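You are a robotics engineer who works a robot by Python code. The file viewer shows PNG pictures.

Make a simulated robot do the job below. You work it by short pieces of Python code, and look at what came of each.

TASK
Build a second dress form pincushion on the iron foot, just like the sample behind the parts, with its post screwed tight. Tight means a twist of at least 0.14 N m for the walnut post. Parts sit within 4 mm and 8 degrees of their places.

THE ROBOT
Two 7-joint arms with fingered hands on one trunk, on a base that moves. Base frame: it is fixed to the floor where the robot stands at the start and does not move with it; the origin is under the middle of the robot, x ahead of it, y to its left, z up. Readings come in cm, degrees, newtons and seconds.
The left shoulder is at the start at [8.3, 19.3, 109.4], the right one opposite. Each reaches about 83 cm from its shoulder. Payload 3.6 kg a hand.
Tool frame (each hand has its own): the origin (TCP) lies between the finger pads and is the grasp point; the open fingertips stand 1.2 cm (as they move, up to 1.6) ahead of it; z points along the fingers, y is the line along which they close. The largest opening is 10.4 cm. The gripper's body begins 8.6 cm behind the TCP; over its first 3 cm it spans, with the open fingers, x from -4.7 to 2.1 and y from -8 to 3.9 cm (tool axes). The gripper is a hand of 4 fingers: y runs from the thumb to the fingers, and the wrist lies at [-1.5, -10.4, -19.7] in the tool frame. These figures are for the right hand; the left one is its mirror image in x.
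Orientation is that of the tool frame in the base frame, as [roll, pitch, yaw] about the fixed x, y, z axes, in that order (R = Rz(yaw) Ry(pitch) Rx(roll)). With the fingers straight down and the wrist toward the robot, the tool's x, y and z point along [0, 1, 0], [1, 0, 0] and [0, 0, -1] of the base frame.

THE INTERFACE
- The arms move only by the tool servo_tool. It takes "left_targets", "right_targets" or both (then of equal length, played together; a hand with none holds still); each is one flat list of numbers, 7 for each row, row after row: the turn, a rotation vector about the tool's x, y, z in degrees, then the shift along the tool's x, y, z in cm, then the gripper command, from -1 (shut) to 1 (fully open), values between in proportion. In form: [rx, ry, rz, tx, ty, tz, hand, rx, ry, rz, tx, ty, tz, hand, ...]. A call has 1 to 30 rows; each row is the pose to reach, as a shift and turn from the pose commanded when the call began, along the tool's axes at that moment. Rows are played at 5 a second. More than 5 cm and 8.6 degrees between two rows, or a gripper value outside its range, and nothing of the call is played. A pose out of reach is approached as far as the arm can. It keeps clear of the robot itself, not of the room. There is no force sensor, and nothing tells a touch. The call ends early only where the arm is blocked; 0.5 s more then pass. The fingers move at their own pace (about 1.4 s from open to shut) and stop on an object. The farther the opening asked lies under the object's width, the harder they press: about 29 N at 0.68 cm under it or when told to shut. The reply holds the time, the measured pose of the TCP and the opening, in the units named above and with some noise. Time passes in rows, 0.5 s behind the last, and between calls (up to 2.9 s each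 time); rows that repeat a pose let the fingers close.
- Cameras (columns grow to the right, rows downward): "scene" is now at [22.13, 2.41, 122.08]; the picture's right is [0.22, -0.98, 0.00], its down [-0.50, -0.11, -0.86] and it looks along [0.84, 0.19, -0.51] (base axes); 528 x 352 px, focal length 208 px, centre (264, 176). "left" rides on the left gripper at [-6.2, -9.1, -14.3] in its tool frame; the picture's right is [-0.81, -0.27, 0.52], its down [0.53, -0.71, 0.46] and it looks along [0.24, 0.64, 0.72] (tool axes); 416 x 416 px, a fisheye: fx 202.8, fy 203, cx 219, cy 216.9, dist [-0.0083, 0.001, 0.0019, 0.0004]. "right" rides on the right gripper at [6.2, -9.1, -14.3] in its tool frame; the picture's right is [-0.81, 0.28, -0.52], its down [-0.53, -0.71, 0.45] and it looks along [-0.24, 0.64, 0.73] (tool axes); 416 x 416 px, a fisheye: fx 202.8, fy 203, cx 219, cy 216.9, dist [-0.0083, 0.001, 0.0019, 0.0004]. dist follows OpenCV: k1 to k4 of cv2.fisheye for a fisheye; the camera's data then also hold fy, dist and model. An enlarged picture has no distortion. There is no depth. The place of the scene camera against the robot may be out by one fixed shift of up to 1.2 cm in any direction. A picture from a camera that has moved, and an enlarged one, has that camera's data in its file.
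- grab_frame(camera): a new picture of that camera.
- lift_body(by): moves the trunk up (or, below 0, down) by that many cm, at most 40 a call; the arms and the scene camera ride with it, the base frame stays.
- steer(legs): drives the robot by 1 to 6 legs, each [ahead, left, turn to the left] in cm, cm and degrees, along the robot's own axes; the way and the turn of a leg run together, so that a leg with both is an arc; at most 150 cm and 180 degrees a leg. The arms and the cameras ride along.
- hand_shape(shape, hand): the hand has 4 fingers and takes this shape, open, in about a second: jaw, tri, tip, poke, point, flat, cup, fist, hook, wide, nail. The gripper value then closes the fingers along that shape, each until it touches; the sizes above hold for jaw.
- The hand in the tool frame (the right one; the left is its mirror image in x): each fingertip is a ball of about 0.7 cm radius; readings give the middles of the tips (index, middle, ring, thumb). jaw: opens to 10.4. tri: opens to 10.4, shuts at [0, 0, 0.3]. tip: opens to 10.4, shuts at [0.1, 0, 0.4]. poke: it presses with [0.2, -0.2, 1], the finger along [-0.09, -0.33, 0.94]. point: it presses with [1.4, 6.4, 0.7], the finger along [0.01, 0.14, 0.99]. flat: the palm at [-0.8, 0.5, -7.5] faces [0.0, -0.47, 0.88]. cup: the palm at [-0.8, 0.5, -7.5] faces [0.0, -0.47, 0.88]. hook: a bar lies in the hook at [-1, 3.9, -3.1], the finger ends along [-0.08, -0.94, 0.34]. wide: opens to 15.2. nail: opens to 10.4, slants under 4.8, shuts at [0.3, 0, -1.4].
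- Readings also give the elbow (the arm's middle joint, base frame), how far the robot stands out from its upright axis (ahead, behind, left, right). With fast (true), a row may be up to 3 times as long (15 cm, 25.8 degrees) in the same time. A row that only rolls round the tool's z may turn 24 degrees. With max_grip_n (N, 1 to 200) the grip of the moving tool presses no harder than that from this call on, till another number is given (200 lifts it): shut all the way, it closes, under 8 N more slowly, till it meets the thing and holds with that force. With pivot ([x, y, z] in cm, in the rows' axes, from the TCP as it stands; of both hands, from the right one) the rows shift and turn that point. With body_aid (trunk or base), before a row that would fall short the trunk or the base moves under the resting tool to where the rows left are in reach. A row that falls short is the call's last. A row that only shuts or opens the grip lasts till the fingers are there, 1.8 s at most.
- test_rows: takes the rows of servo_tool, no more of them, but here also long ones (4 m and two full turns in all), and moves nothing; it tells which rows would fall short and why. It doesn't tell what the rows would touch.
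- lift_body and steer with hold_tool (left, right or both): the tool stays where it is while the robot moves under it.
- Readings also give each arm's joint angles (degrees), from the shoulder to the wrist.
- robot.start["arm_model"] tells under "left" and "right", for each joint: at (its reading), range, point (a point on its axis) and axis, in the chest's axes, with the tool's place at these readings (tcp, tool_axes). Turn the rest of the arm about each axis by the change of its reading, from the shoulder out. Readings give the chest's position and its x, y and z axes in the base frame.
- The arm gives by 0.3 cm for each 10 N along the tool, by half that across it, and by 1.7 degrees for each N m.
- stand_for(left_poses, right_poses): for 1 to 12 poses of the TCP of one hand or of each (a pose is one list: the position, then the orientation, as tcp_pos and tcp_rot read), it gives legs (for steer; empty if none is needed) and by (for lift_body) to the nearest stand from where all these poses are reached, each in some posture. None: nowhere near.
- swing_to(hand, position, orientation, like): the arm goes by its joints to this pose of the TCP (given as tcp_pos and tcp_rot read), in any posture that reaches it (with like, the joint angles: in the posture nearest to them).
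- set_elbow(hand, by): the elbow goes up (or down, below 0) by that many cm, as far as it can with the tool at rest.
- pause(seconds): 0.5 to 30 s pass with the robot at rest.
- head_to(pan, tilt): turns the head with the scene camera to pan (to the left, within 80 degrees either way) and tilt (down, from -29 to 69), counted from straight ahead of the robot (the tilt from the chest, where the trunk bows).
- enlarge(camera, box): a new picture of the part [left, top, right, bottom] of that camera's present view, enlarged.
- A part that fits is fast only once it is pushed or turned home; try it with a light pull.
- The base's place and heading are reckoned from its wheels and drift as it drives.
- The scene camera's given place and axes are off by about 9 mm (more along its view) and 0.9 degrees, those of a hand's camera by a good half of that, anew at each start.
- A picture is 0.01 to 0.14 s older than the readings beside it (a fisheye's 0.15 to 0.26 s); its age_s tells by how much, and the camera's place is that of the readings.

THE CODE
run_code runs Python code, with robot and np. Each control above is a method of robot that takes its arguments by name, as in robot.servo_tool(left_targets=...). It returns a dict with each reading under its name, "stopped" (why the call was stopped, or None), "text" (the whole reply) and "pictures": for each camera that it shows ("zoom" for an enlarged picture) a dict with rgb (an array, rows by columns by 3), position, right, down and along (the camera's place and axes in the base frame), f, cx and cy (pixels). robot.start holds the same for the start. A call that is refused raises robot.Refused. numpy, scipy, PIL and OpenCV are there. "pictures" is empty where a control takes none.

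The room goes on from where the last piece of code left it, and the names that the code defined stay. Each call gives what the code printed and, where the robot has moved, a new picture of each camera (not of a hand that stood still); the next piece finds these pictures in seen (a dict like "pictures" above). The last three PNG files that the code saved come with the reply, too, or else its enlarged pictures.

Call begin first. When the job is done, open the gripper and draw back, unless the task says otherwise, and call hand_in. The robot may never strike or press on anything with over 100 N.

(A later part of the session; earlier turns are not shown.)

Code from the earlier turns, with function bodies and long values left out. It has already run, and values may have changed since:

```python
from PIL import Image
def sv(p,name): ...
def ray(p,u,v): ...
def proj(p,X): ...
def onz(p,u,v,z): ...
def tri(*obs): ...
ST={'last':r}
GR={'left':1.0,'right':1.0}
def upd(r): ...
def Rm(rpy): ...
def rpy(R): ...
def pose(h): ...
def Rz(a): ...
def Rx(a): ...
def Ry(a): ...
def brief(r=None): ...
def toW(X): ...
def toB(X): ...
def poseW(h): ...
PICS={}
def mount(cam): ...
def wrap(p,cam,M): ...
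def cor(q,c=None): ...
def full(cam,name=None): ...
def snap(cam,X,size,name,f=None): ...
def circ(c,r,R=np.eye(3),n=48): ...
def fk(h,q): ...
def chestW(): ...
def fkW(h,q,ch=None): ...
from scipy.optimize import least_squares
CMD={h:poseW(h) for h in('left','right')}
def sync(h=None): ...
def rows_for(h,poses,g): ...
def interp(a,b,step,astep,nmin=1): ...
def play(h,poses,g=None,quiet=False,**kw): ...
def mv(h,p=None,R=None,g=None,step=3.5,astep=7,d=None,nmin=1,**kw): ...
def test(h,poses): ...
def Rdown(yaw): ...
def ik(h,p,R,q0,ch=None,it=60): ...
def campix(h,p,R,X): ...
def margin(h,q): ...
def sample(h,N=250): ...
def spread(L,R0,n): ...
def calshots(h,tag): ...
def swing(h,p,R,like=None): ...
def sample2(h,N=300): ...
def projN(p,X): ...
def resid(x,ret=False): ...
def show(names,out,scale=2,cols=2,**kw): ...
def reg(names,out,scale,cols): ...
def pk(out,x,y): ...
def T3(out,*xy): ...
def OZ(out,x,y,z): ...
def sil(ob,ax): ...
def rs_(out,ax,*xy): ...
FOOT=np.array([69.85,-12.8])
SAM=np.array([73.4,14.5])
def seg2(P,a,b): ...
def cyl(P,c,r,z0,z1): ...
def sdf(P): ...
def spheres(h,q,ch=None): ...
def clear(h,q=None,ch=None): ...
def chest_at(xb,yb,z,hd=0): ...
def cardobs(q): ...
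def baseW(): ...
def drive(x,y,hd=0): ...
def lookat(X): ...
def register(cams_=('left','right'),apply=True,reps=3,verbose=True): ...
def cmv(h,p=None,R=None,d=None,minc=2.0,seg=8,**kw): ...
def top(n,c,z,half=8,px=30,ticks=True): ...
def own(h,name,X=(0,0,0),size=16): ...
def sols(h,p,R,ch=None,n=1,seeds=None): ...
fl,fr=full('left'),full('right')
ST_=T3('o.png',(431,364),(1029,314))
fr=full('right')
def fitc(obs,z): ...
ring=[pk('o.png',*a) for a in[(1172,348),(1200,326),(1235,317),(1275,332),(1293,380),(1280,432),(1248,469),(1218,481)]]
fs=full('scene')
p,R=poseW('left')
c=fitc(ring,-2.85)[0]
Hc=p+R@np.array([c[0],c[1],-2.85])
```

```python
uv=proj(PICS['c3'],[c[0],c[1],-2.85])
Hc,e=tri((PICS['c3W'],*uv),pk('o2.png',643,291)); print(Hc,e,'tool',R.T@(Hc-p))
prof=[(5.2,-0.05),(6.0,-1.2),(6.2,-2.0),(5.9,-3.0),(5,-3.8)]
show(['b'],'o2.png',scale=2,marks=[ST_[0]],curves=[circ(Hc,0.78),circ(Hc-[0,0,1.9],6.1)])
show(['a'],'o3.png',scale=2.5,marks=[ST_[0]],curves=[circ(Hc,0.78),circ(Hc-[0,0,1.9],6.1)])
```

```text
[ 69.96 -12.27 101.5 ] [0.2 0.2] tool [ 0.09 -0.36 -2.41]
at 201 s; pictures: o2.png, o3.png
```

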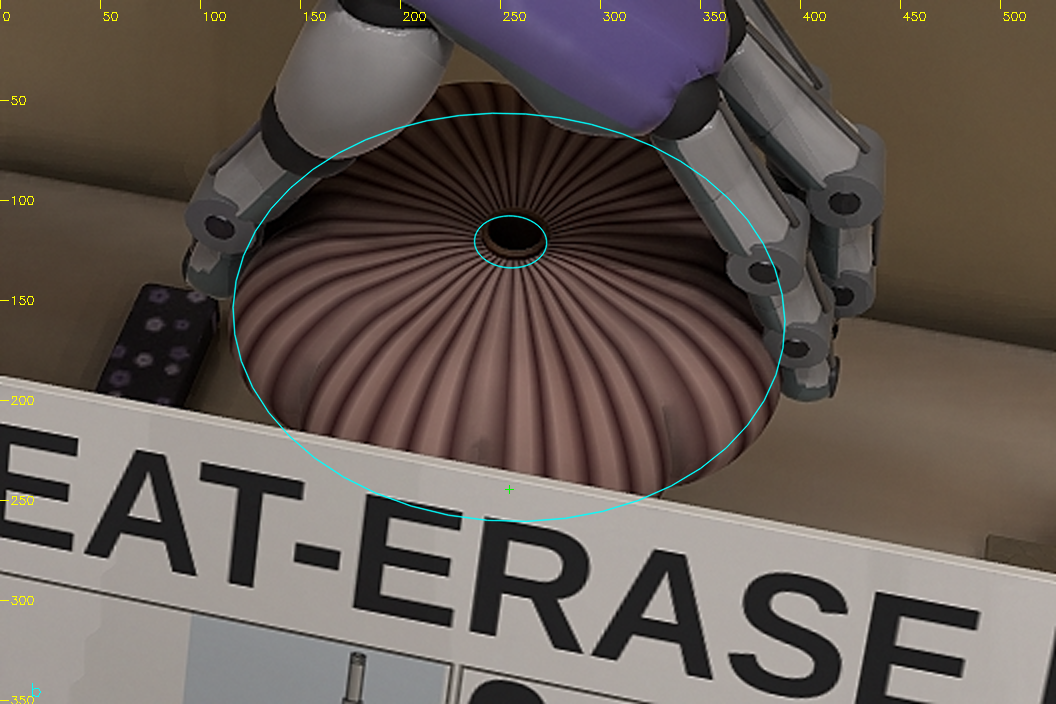

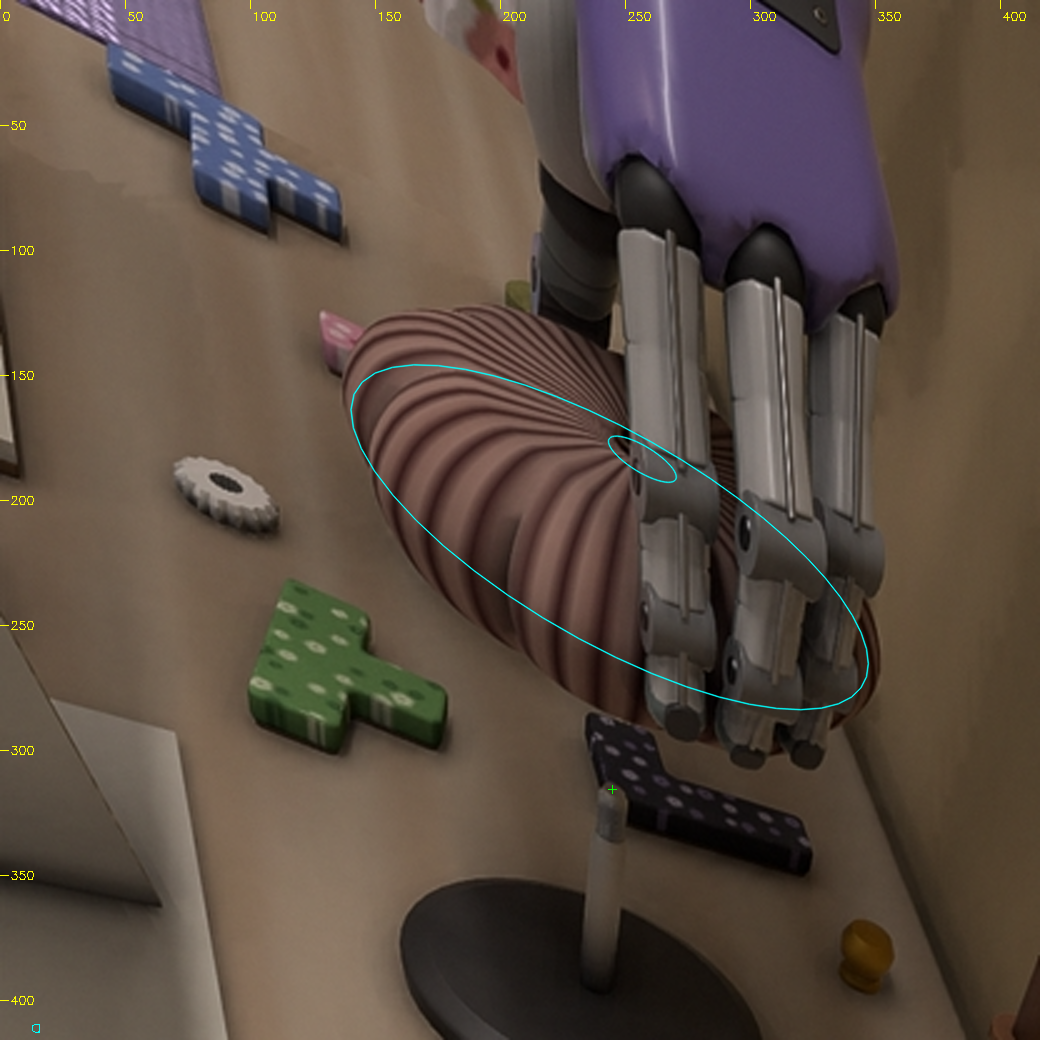

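```python
P0=CMD['left'][0].copy()
def owncmd(h,name,Xw,size):
    """own-camera zoom round a W point, with the camera placed by the commanded pose (free of reading noise)"""
    p,R=CMD[h]; k=dict(own(h,name,R.T@(np.array(Xw)-p),size)); k['position']=p+R@k['position']
    for a in('right','down','along'): k[a]=R@k[a]
    PICS[name+'C']=k; return k
cmv('left',d=[3,-2,8]); owncmd('left','s1',[*FOOT,91],8)
cmv('left',d=[0,0,8]); owncmd('left','s2',[*FOOT,91],8)
show(['s1C','s2C'],'o.png',scale=1.9,marks=[ST_[0]])
```

```text
left at [ 72.91 -14.58 106.99] [179.9    0.3    3.42] err [ 0.01  0.02 -0.01] [-0.12  0.29  0.42] w 11.61 q [81.1, 27.2, -53.9, 78.3, 90.0, -82.2, -44.0] clear (6.3, 'wrist', 'wall')
left at [ 72.83 -14.55 115.01] [179.9    0.3    3.42] err [-0.07  0.05  0.01] [-0.12  0.29  0.42] w 11.64 q [89.1, 25.8, -50.9, 77.2, 93.0, -89.5, -39.4] clear (6.4, 'wrist', 'wall')
at 204 s; pictures: scene, left, o.png
```

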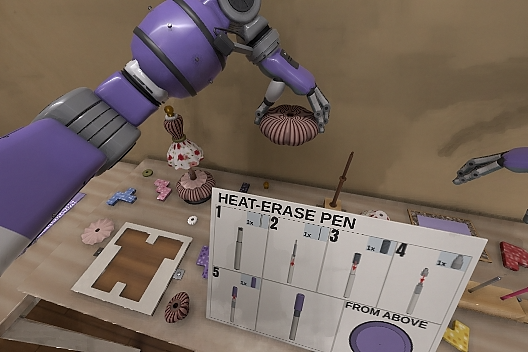

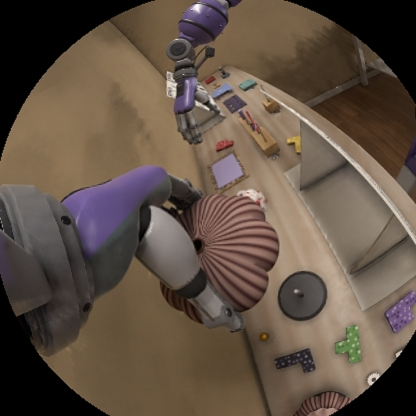

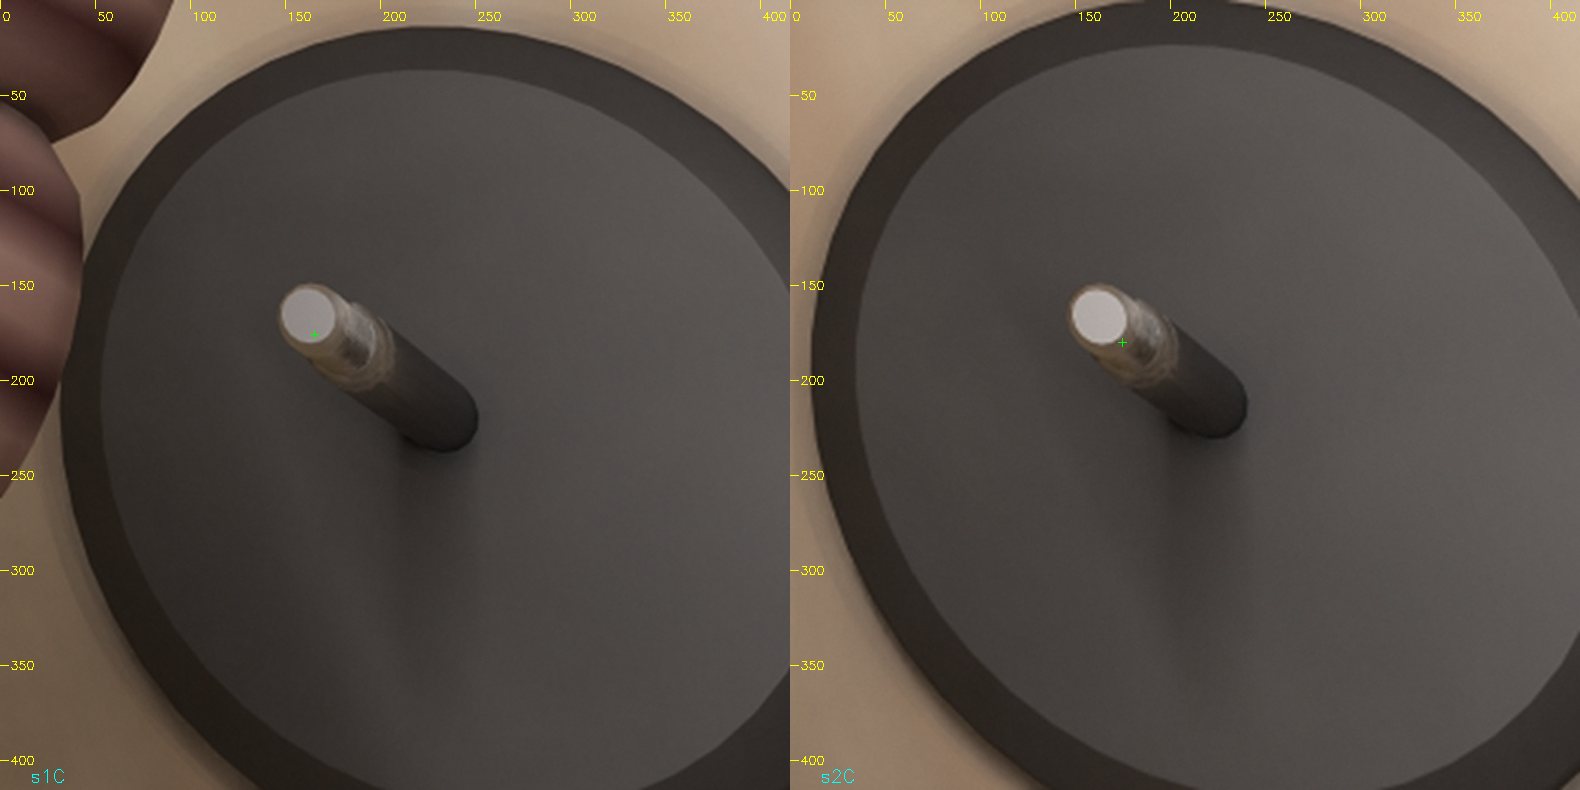

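```python
for n,a in(('s1',(308,316)),('s2',(1099,317))):
    o=pk('o.png',*a); print(n,onz(PICS[n+'C'],o[1],o[2],93.0),onz(PICS[n+'W'],o[1],o[2],93.0))
for z in(-2.6,-2.4,-2.2):
    c=fitc(ring,z)[0]; print(z,c,p+R@np.array([c[0],c[1],z]))
print(PICS['a']['position'])
```

```text
s1 [ 69.91 -12.69  93.  ] [ 69.83 -12.72  93.  ]
s2 [ 70.04 -12.83  93.  ] [ 69.85 -12.85  93.  ]
-2.6 [-0.21 -0.63  0.77] [ 69.64 -12.02 101.69]
-2.4 [-0.1  -0.47  0.78] [ 69.76 -12.17 101.49]
-2.2 [ 0.01 -0.32  0.79] [ 69.88 -12.32 101.29]
[ 59.02 -58.12 120.2 ]
at 204 s; pictures: none, as the robot has not moved
```

```python
Pt=P0+[-0.05,-0.43,0]
cmv('left',[Pt[0],Pt[1],100]); cmv('left',[Pt[0],Pt[1],96],step=1.5); own('left','c0',(0,0,-1))
mv('left',[Pt[0],Pt[1],93.7],step=0.3); own('left','c1',(0,0,-1)); print(clear('left'))
snap('right',[*FOOT,93],18,'a')
def diff(a,b,n='df'):
    q=dict(PICS[b]); q['rgb']=np.clip(128+1.5*(PICS[b]['rgb'].astype(int)-PICS[a]['rgb'].astype(int)),0,255).astype('uint8'); PICS[n]=q
diff('c0','c1'); show(['c1','df','a'],'o.png',scale=1.25,cols=3)
```

```text
left at [ 69.98 -12.99 100.09] [179.8    0.1    3.42] err [0.13 0.04 0.09] [-0.21  0.09  0.42] w 11.68 q [71.2, 32.7, -54.1, 86.3, 87.2, -76.5, -45.5] clear (5.7, 'cam', 'card')
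left at [ 69.84 -13.01  96.13] [179.9    0.2    3.22] err [-0.01  0.02  0.13] [-0.11  0.19  0.22] w 11.68 q [67.7, 31.7, -55.0, 83.6, 85.4, -73.2, -49.1] clear (4.7, 'cam', 'card')
left at [ 70.01 -12.99  93.64] [179.8    0.3    3.32] err [ 0.16  0.04 -0.06] [-0.22  0.29  0.32] w 11.61 q [65.8, 30.9, -55.4, 81.3, 84.6, -71.4, -51.5]
(4.4, 'fore', 'card')
at 209 s; pictures: scene, left, o.png
```

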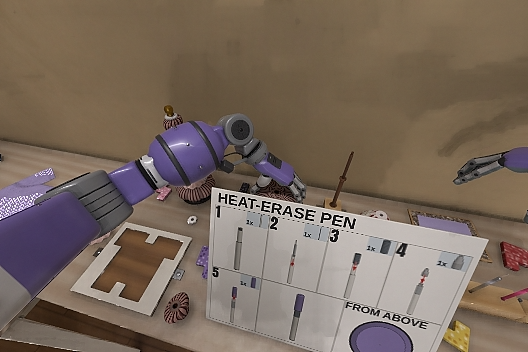

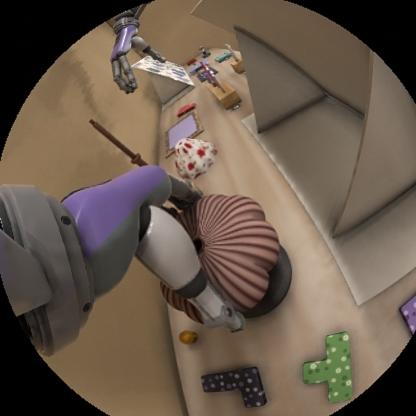

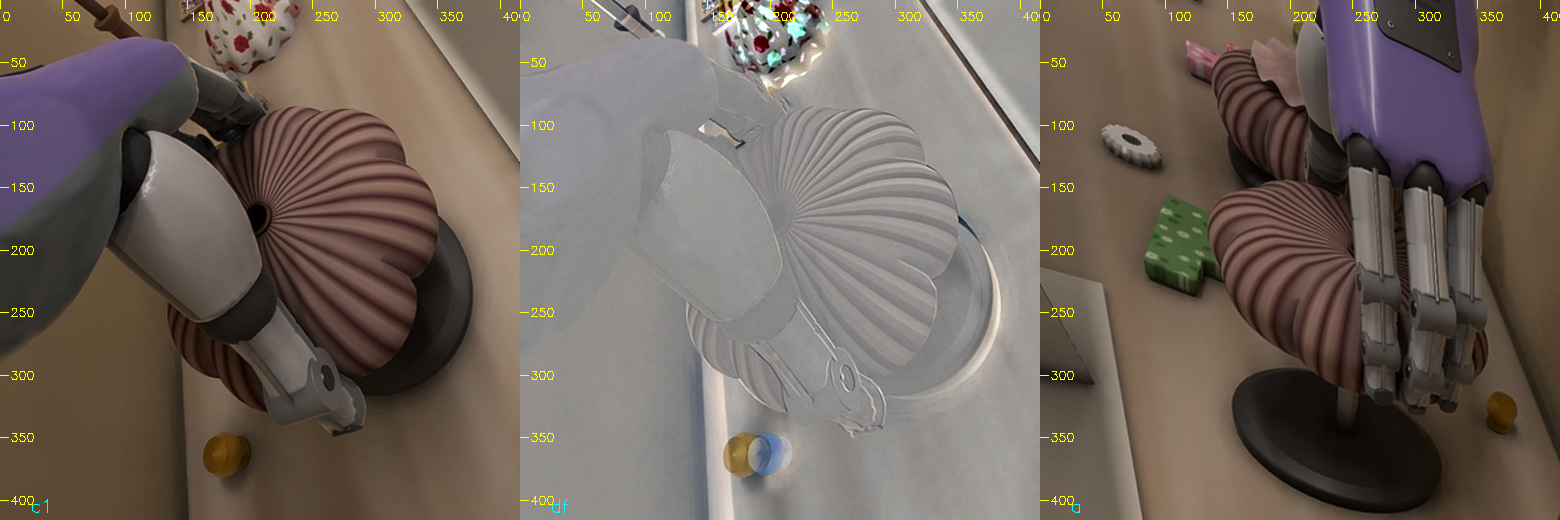

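```python
mv('left',[Pt[0],Pt[1],91],step=0.4); print(clear('left')); own('left','c2',(0,0,-1))
mv('left',[Pt[0],Pt[1],88.5],step=0.4); print(clear('left')); own('left','c3',(0,0,-1))
snap('right',[*FOOT,90],18,'a')
diff('c1','c3'); show(['c3','df','a'],'o.png',scale=1.25,cols=3)
```

```text
left at [ 69.98 -13.01  91.12] [179.9    0.1    3.22] err [0.13 0.02 0.12] [-0.11  0.09  0.22] w 11.61 q [63.7, 29.8, -55.8, 78.5, 83.8, -69.3, -54.4]
(3.9, 'fore', 'card')
left at [ 69.91 -12.97  88.47] [179.9    0.1    3.22] err [ 0.06  0.06 -0.03] [-0.11  0.09  0.22] w 11.6 q [62.5, 28.9, -57.5, 75.0, 84.2, -66.6, -57.6]
(3.5, 'fore', 'card')
at 212 s; pictures: scene, left, o.png
```

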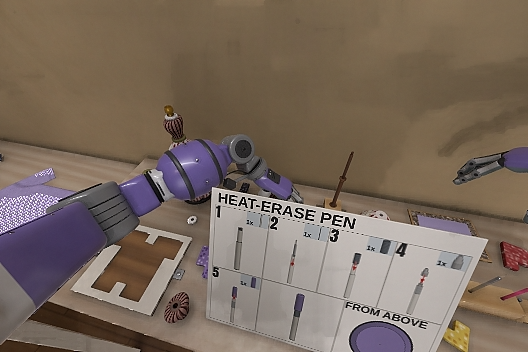

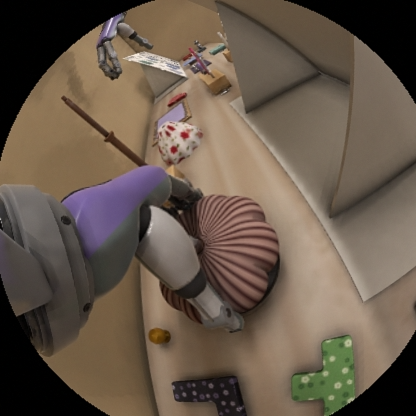

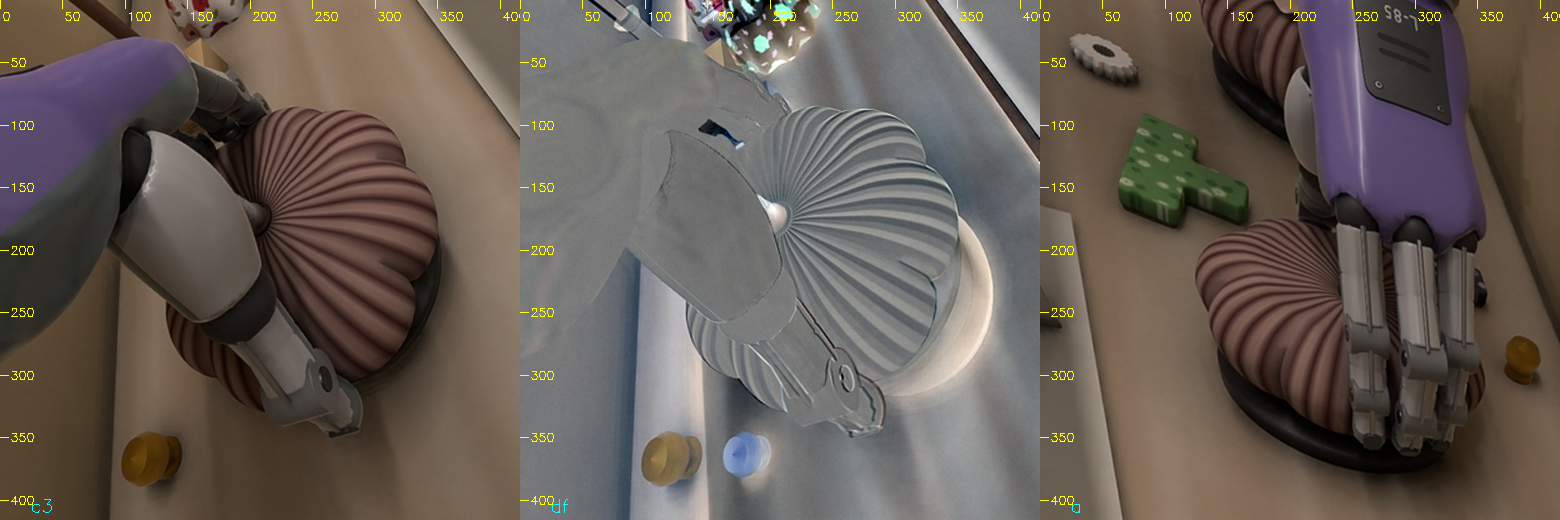

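```python
mv('left',[Pt[0],Pt[1],88.0],step=0.2); own('left','c4',(0,0,-1))
mv('left',g=0.9,nmin=2)
cmv('left',d=[0,0,8],step=2); cmv('left',[69,-10,106])
fl,fr=full('left'),full('right'); snap('right',[*FOOT,89],17,'a',fr); snap('left',[*FOOT,89],16,'b',fl)
diff('c3','c4'); show(['df','a','b'],'o.png',scale=1.25,cols=3,marks=[[*FOOT,93]])
Image.fromarray(top('b',FOOT,89)).save('o2.png')
```

```text
left at [ 69.85 -13.09  88.25] [179.6    0.1    3.32] err [ 0.   -0.06  0.25] [-0.4   0.08  0.32] w 11.6 q [62.3, 28.7, -57.4, 74.5, 84.3, -66.3, -58.3]
left at [ 69.83 -13.07  87.94] [180.     0.1    3.32] err [-0.02 -0.04 -0.06] [-0.01  0.1   0.32] w 14.5 q [62.2, 28.6, -57.5, 74.3, 84.1, -66.2, -58.2]
left at [ 69.85 -12.98  95.85] [180.     0.1    3.32] err [-0.    0.05 -0.15] [-0.01  0.1   0.32] w 14.49 q [67.5, 31.6, -55.1, 83.5, 85.3, -73.1, -49.1] clear (4.5, 'cam', 'card')
left at [ 69.08  -9.98 106.07] [179.9    0.2    3.42] err [0.08 0.02 0.07] [-0.11  0.19  0.42] w 14.49 q [75.3, 37.6, -51.0, 91.0, 92.2, -82.1, -42.6] clear (7.3, 'fore', 'sample')
at 218 s; pictures: scene, left, o.png, o2.png
```

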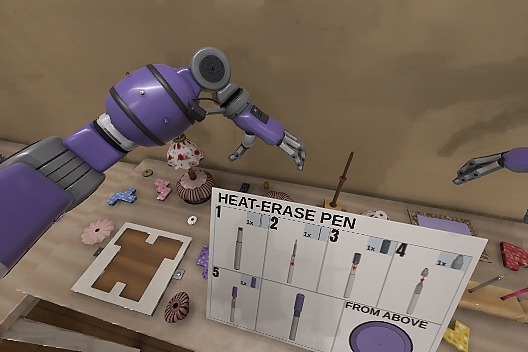

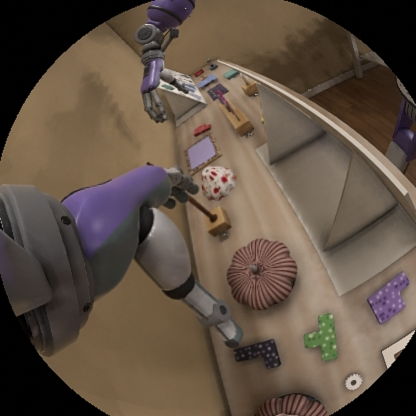

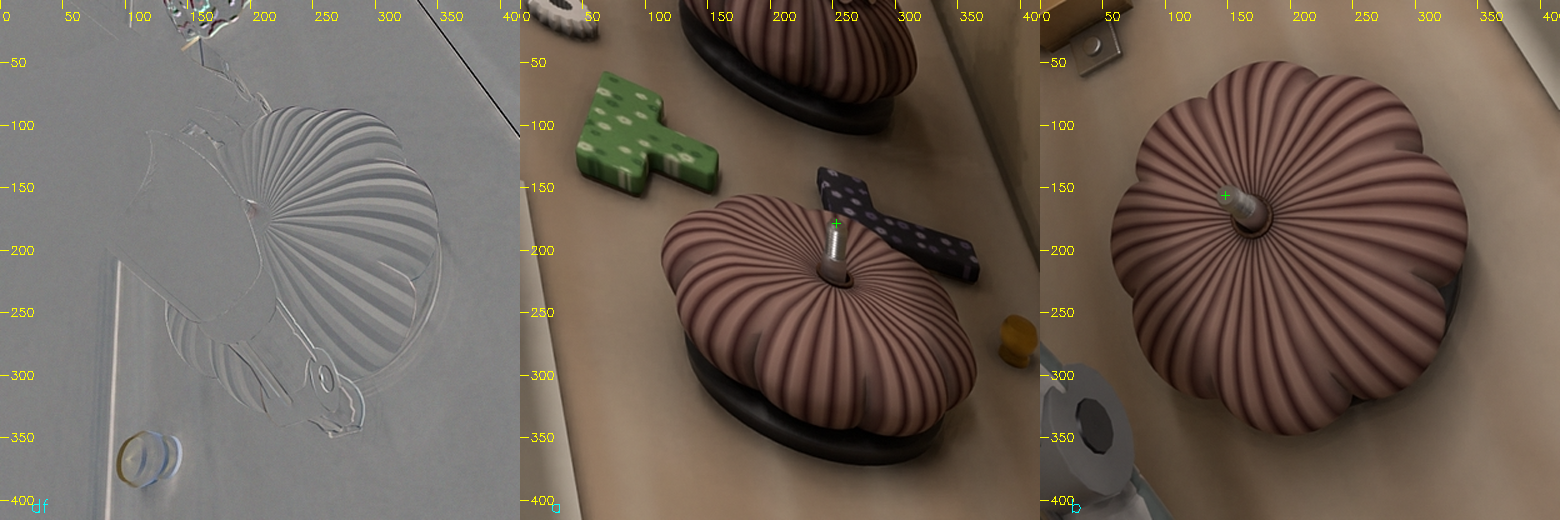

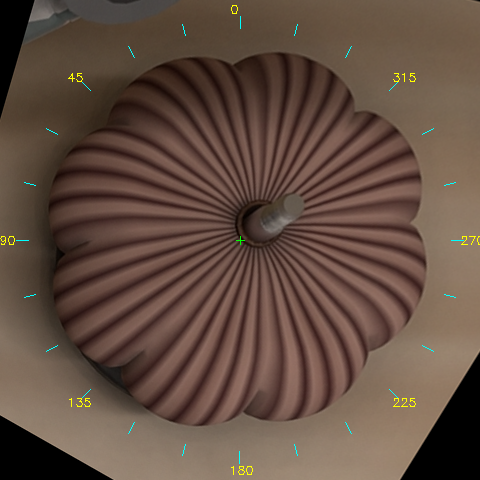

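```python
cmv('left',[66,-8,124],Rdown(-80)); upd(robot.hand_shape(shape='tri',hand='left')); GR['left']=1
cmv('left',[54,20,122],Rdown(-40)); cmv('left',[55,40,104],Rdown(-10))
lookat([53,35.8,86]); fl,fs=full('left'),full('scene')
snap('left',[53,35.8,85.7],12,'a',fl); snap('scene',[53,35.8,85.7],14,'b',fs); snap('left',[*SAM,91.5],13,'sf',fl)
show(['a','b','sf'],'o.png',scale=1.5,marks=[[53.06,35.81,85.92]])
Image.fromarray(np.vstack([np.hstack([top('a',[53.06,35.8],85.6,5,45),top('frillS',[53.06,35.8],85.6,5,45),top('frillL',[53.06,35.8],85.6,5,45)]),np.hstack([top('sf',SAM,91.2,5,45),top('sB',SAM,91.2,5,45),top('d',SAM,91.2,5,45)])])).save('o2.png')
```

```text
left at [ 66.08  -7.98 124.  ] [179.8   -0.1   10.02] err [ 0.08  0.02 -0.  ] [-0.18 -0.13  0.02] w 14.49 q [93.6, 39.8, -44.5, 95.3, 101.6, -95.5, -23.1] clear (14.5, 'wrist', 'wall')
left at [ 53.92  20.08 122.05] [-179.9    -0.3    50.52] err [-0.08  0.08  0.05] [ 0.29 -0.11  0.52] w 9.67 q [73.4, 105.7, -41.1, 110.8, 122.6, -72.3, -29.9] clear (18.4, 'hand', 'sample')
left at [ 54.97  39.96 103.85] [179.7    0.    79.92] err [-0.03 -0.04 -0.15] [-0.05 -0.3  -0.08] w 9.67 q [69.9, 103.9, -75.4, 83.1, 128.1, -43.1, -47.2] clear (23.7, 'hand', 'sample')
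at 232 s; pictures: scene, left, o.png, o2.png
```

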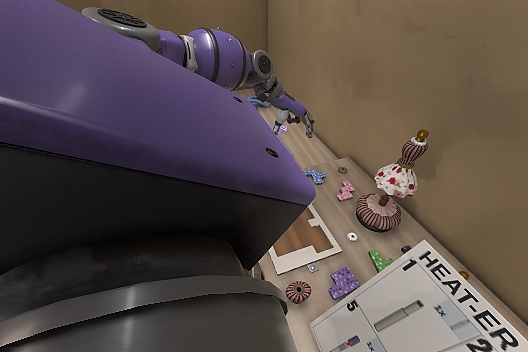

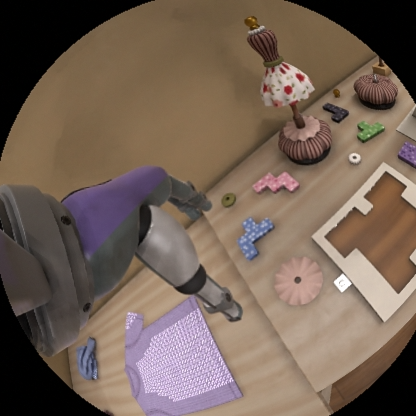

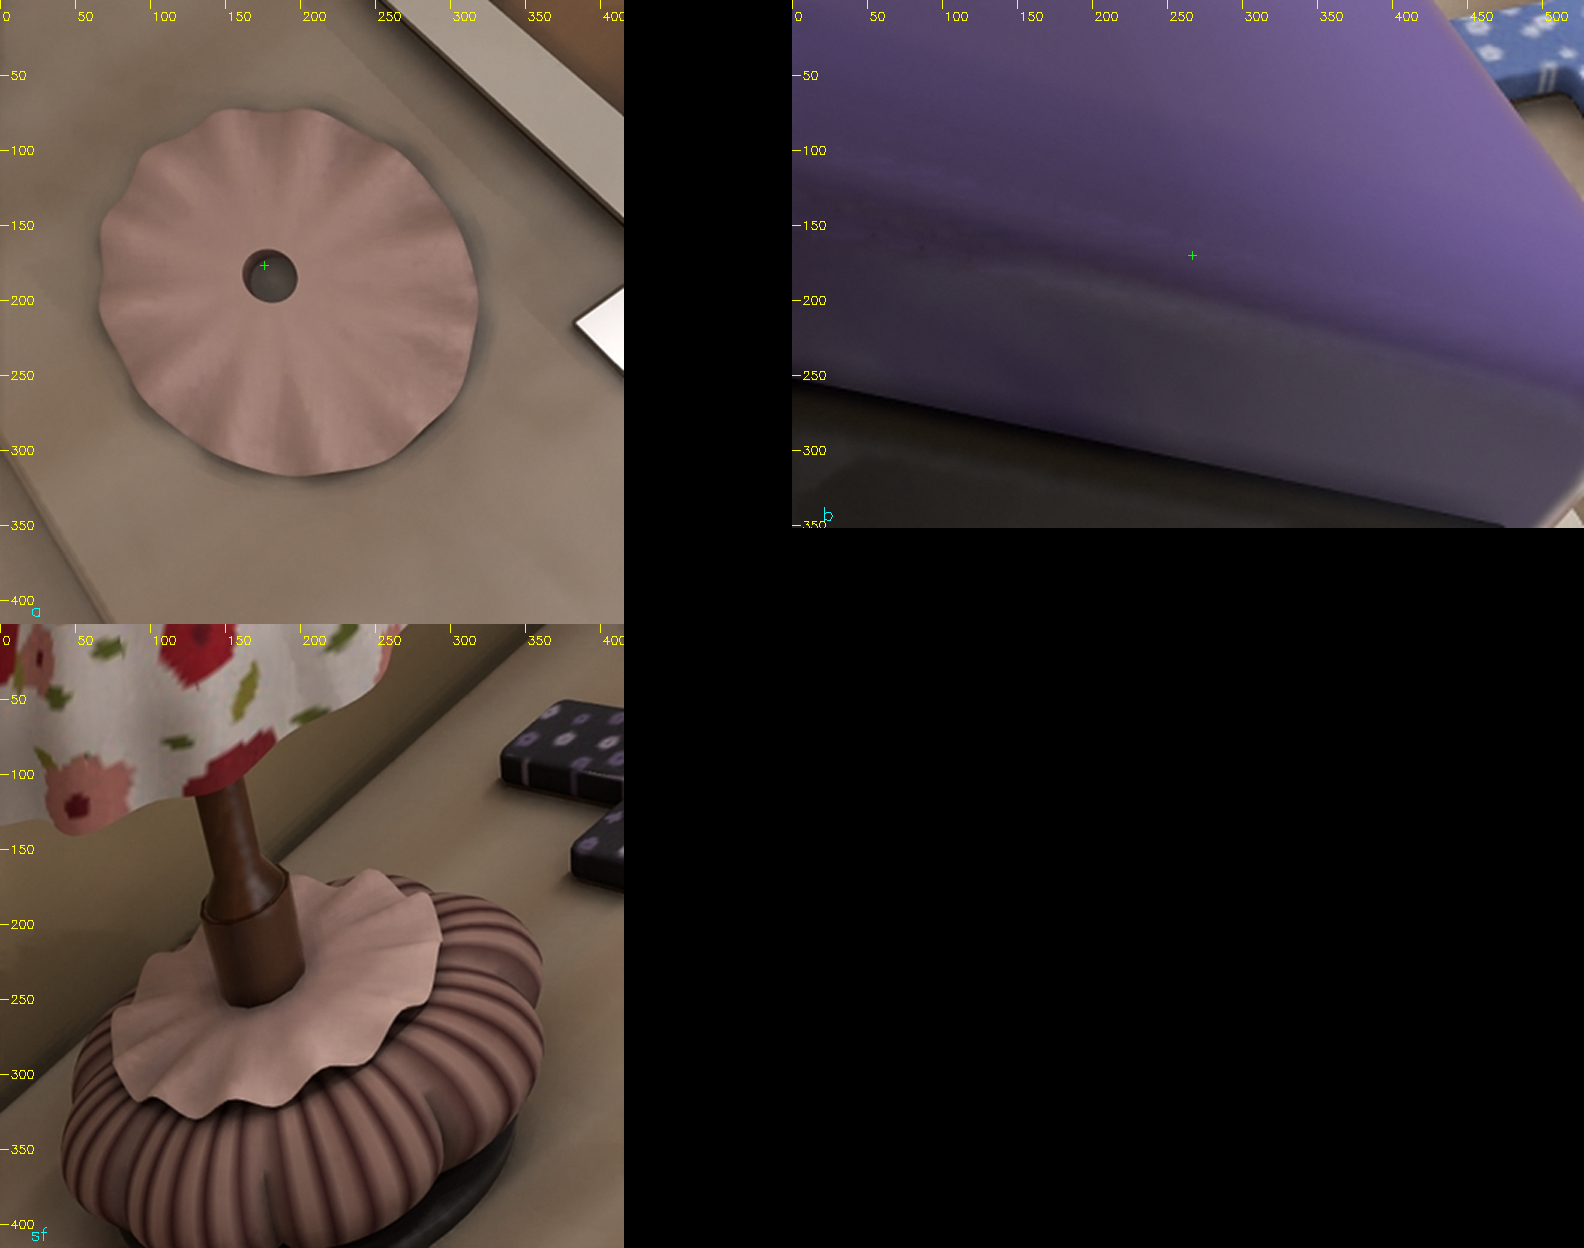

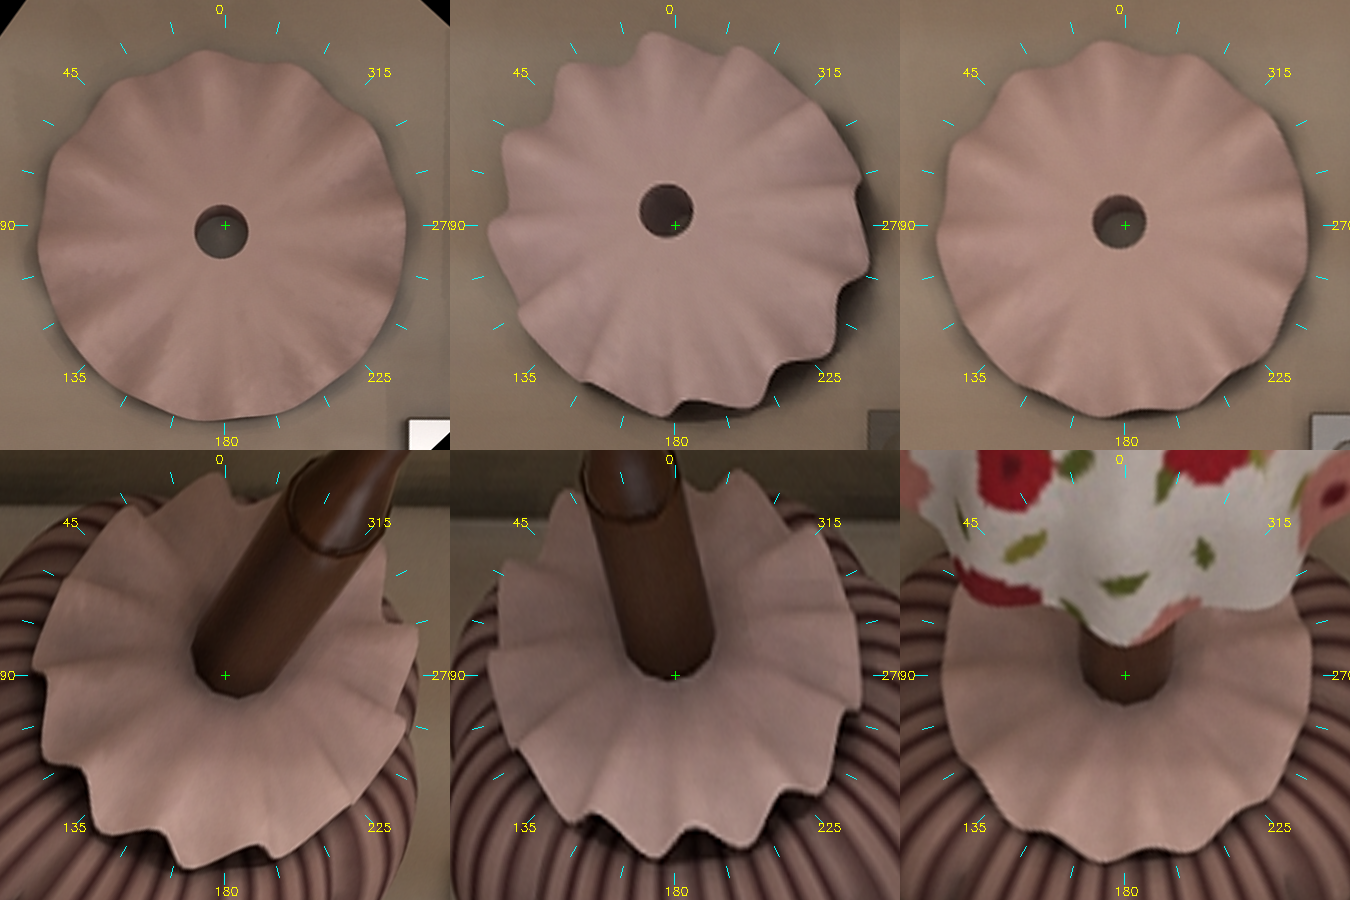

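```python
FR=OZ('o.png',270,276,85.92); print(FR)
cmv('left',[FR[0],FR[1],92],Rdown(0.5)); sync('left')
mv('left',[FR[0],FR[1],87.5],Rdown(0.5),step=1.5); print(ST['last']['left_fingertips'])
for z in(86.8,86.5,86.3):
    mv('left',[FR[0],FR[1],z],step=0.3)
own('left','f0',(0,0,0.5),15)
show(['f0'],'o.png',scale=2,marks=[[0,0,0.4]]+ST['last']['left_fingertips']);print(ST['last']['left_fingertips'])
```

```text
[52.8  35.87 85.92]
left at [52.78 35.78 91.8 ] [179.8   -0.1   90.62] err [-0.02 -0.08 -0.2 ] [ 0.1  -0.2   0.12] w 9.67 q [59.8, 101.2, -88.4, 94.1, 124.5, -12.3, -34.5] clear (17.3, 'wrist', 'table')
left at [52.83 35.94 87.66] [-179.7     0.     90.42] err [0.03 0.07 0.16] [-0.    0.3  -0.08] w 9.67 q [67.1, 95.5, -100.0, 88.3, 137.1, -9.4, -48.3]
[[-0.9, 5.94, 0.28], [0.89, 5.95, 0.39], [2.55, -0.63, -5.51], [-0.01, -5.91, 0.23]]
left at [52.73 35.81 86.97] [-179.7     0.     90.42] err [-0.08 -0.05  0.17] [-0.    0.3  -0.08] w 9.67 q [68.5, 94.7, -102.3, 87.5, 140.5, -8.9, -51.7]
left at [52.73 35.93 86.69] [-179.5    -0.     90.52] err [-0.07  0.07  0.19] [-0.    0.5   0.02] w 9.67 q [69.4, 94.3, -103.5, 87.0, 142.6, -8.6, -53.7]
left at [52.7  36.04 86.58] [-179.8    -0.1    90.42] err [-0.1   0.17  0.28] [ 0.1   0.2  -0.08] w 9.67 q [70.0, 94.0, -104.4, 86.7, 144.2, -8.5, -55.3]
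[[-0.9, 5.94, 0.28], [0.89, 5.95, 0.39], [2.55, -0.63, -5.51], [-0.01, -5.91, 0.23]]
at 239 s; pictures: scene, left, o.png
```

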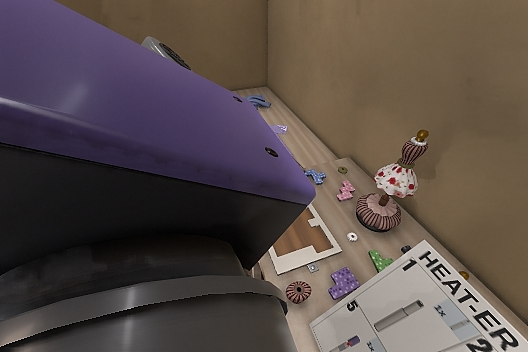

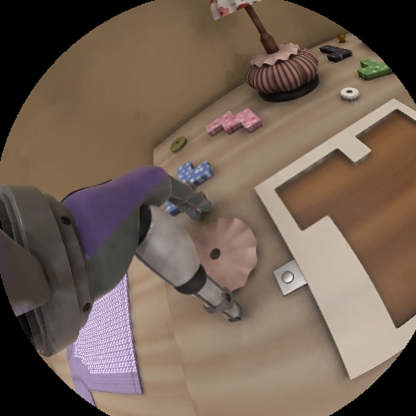

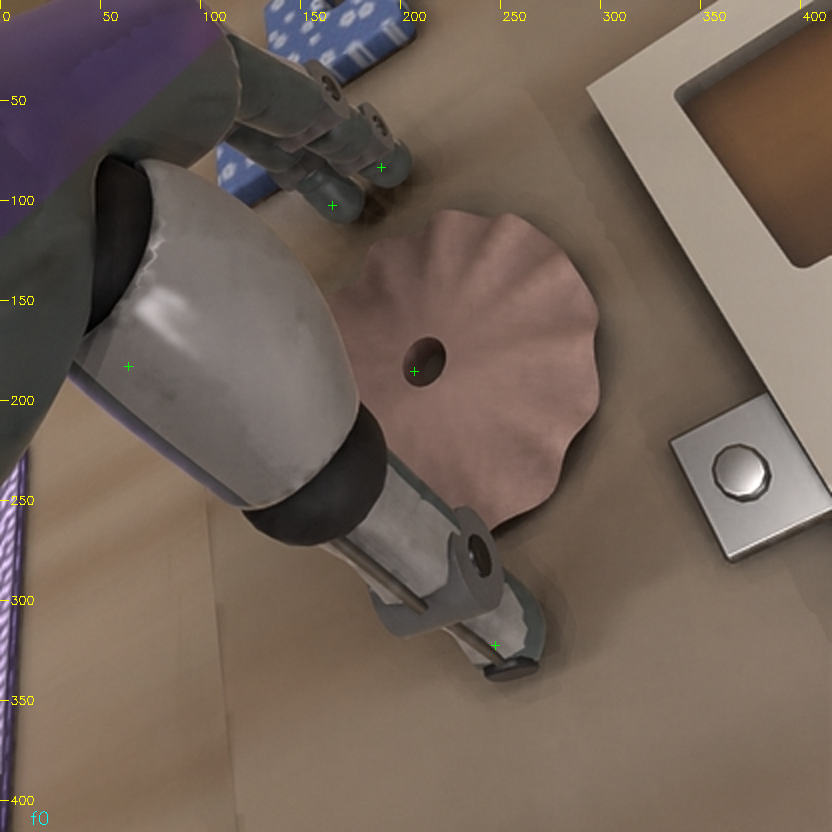

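```python
t=OZ('o.png',424,361,0.58); print(t)
d=CMD['left'][1]@np.array([t[0],t[1],0]); mv('left',d=[d[0],d[1],0]); mv('left',d=[0,0,-0.2]); print(ST['last']['left_fingertips'])
mv('left',g=0.3,max_grip_n=6,nmin=8); print(ST['last']['left_fingertips'])
own('left','f0',(0,0,0.5),15)
mv('left',d=[0,0,2.4],step=0.6); print(ST['last']['left_fingertips'])
own('left','f1',(0,0,0.5),15)
show(['f0','f1'],'o.png',scale=1.9,marks=[[0,0,0.4]])
```

```text
[-0.23  0.19  0.58]
left at [52.95 35.67 86.38] [-179.8    -0.1    90.42] err [-0.04  0.02  0.08] [ 0.1   0.2  -0.08] w 9.67 q [69.0, 93.9, -103.3, 87.1, 141.9, -8.2, -52.9]
left at [52.97 35.74 86.15] [-179.7     0.     90.42] err [-0.02  0.1   0.05] [-0.    0.3  -0.08] w 9.67 q [69.5, 93.6, -104.1, 86.8, 143.5, -8.1, -54.5]
[[-0.9, 5.94, 0.28], [0.89, 5.95, 0.39], [2.55, -0.63, -5.51], [-0.01, -5.91, 0.23]]
left at [52.97 35.75 86.17] [-179.7     0.     90.42] err [-0.02  0.11  0.07] [-0.    0.3  -0.08] w 7.12 q [69.5, 93.6, -104.0, 86.7, 143.4, -8.1, -54.4]
[[-0.77, 4.26, 0.44], [0.76, 4.47, 0.42], [2.56, -0.54, -6.46], [-0.06, -4.13, 0.26]]
left at [52.89 35.65 88.67] [-179.7    -0.1    90.52] err [-0.1   0.01  0.17] [0.1  0.3  0.02] w 7.11 q [63.7, 96.8, -95.3, 90.1, 129.5, -10.0, -40.5]
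[[-0.77, 4.26, 0.44], [0.76, 4.47, 0.42], [2.51, -0.43, -6.56], [-0.08, -4.31, 0.36]]
at 246 s; pictures: scene, left, o.png
```

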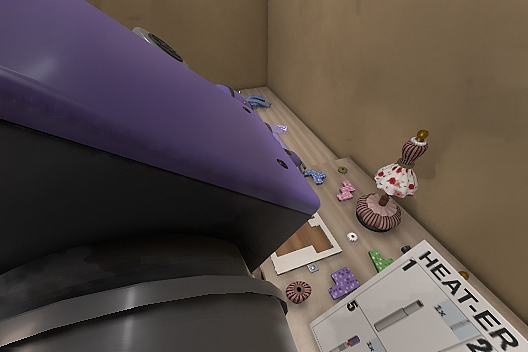

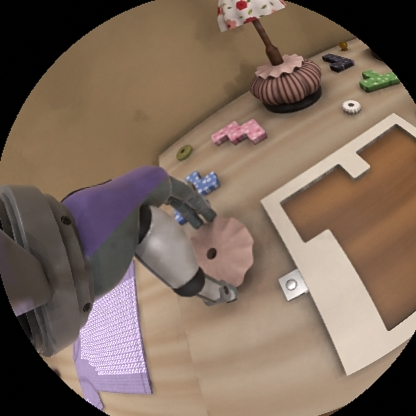

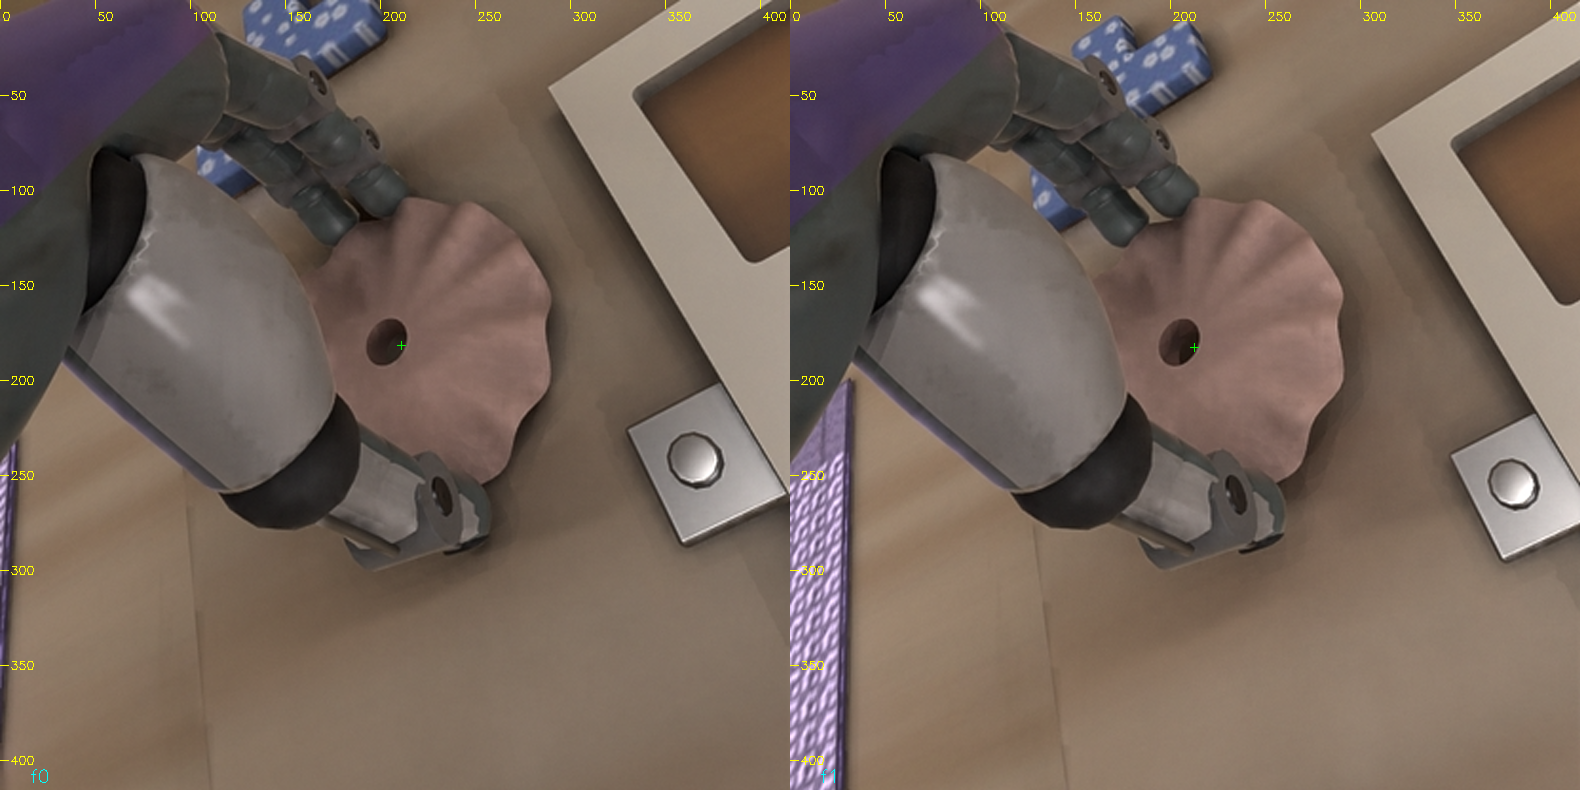

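```python
cmv('left',[53,33,104],Rdown(-15),step=2.5)
cmv('left',[55,16,112],Rdown(-45),step=2.5)
cmv('left',[64,2,118],Rdown(-70),step=2.5)
cmv('left',[70,-12.5,112],Rdown(-87),step=2.5)
print(toW(ST['last']['left_elbow']))
own('left','f2',(0,0,0.5),15); lookat([*FOOT,105])
show(['f1','f2'],'o.png',scale=1.5,marks=[[0,0,0.4]])
```

```text
left at [ 53.02  33.04 104.25] [-179.7     0.3    74.92] err [0.02 0.04 0.25] [-0.21  0.37 -0.08] w 7.1 q [68.3, 110.7, -75.5, 100.7, 123.8, -37.8, -40.8] clear (19.5, 'hand', 'sample')
left at [ 55.21  16.02 112.26] [180.     0.1   44.92] err [0.21 0.02 0.26] [-0.07  0.07 -0.08] w 7.08 q [69.5, 103.7, -54.4, 118.9, 117.6, -55.9, -34.3] clear (11.8, 'hand', 'sample')
left at [ 63.97   2.05 118.26] [179.9    0.2   20.12] err [-0.03  0.05  0.26] [-0.16  0.15  0.12] w 6.99 q [85.6, 62.2, -47.2, 104.7, 106.3, -84.9, -27.6] clear (13.8, 'hand', 'sample')
left at [ 70.18 -12.45 111.96] [179.9    0.1    2.82] err [ 0.18  0.05 -0.04] [-0.1   0.09 -0.18] w 6.73 q [87.0, 34.8, -56.9, 87.4, 97.9, -83.1, -38.7] clear (9.0, 'wrist', 'wall')
[ 50.1   15.56 121.72]
at 260 s; pictures: scene, left, o.png
```

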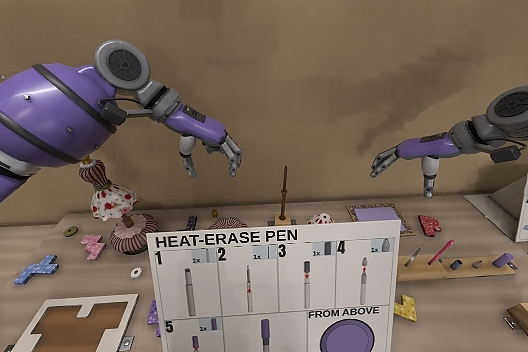

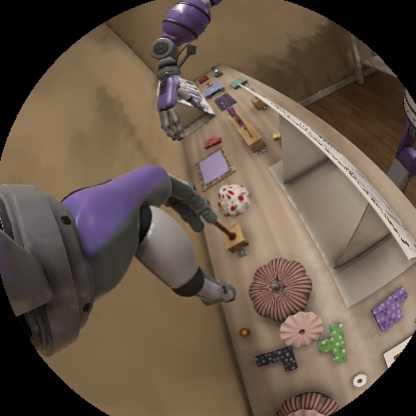

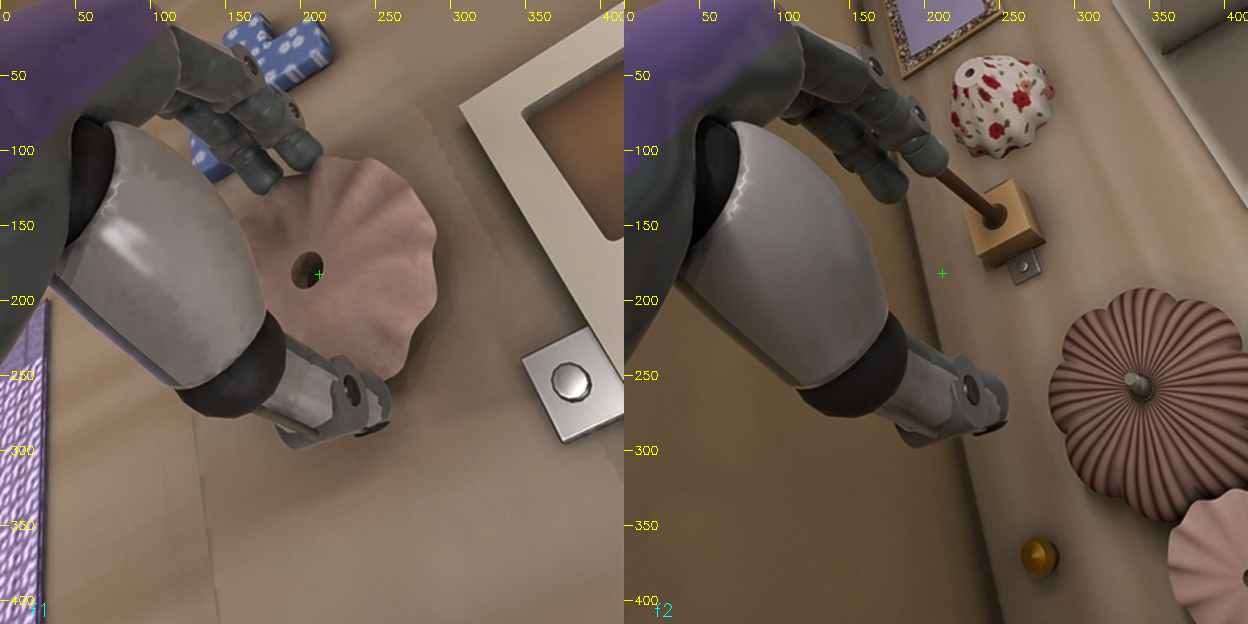

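```python
fl,fr=full('left'),full('right')
snap('left',[68,-3,86],24,'a',fl); snap('right',[68,-3,87],22,'b',fr)
show(['a','b'],'o.png',scale=1.9,marks=[[*FOOT,93]])
Image.fromarray(np.hstack([top('a',[68,-1],86.2,14,20,False),top('cb',[68.3,-1],86.2,14,20,False)])).save('o2.png')
```

```text
at 260 s; pictures: o.png, o2.png
```

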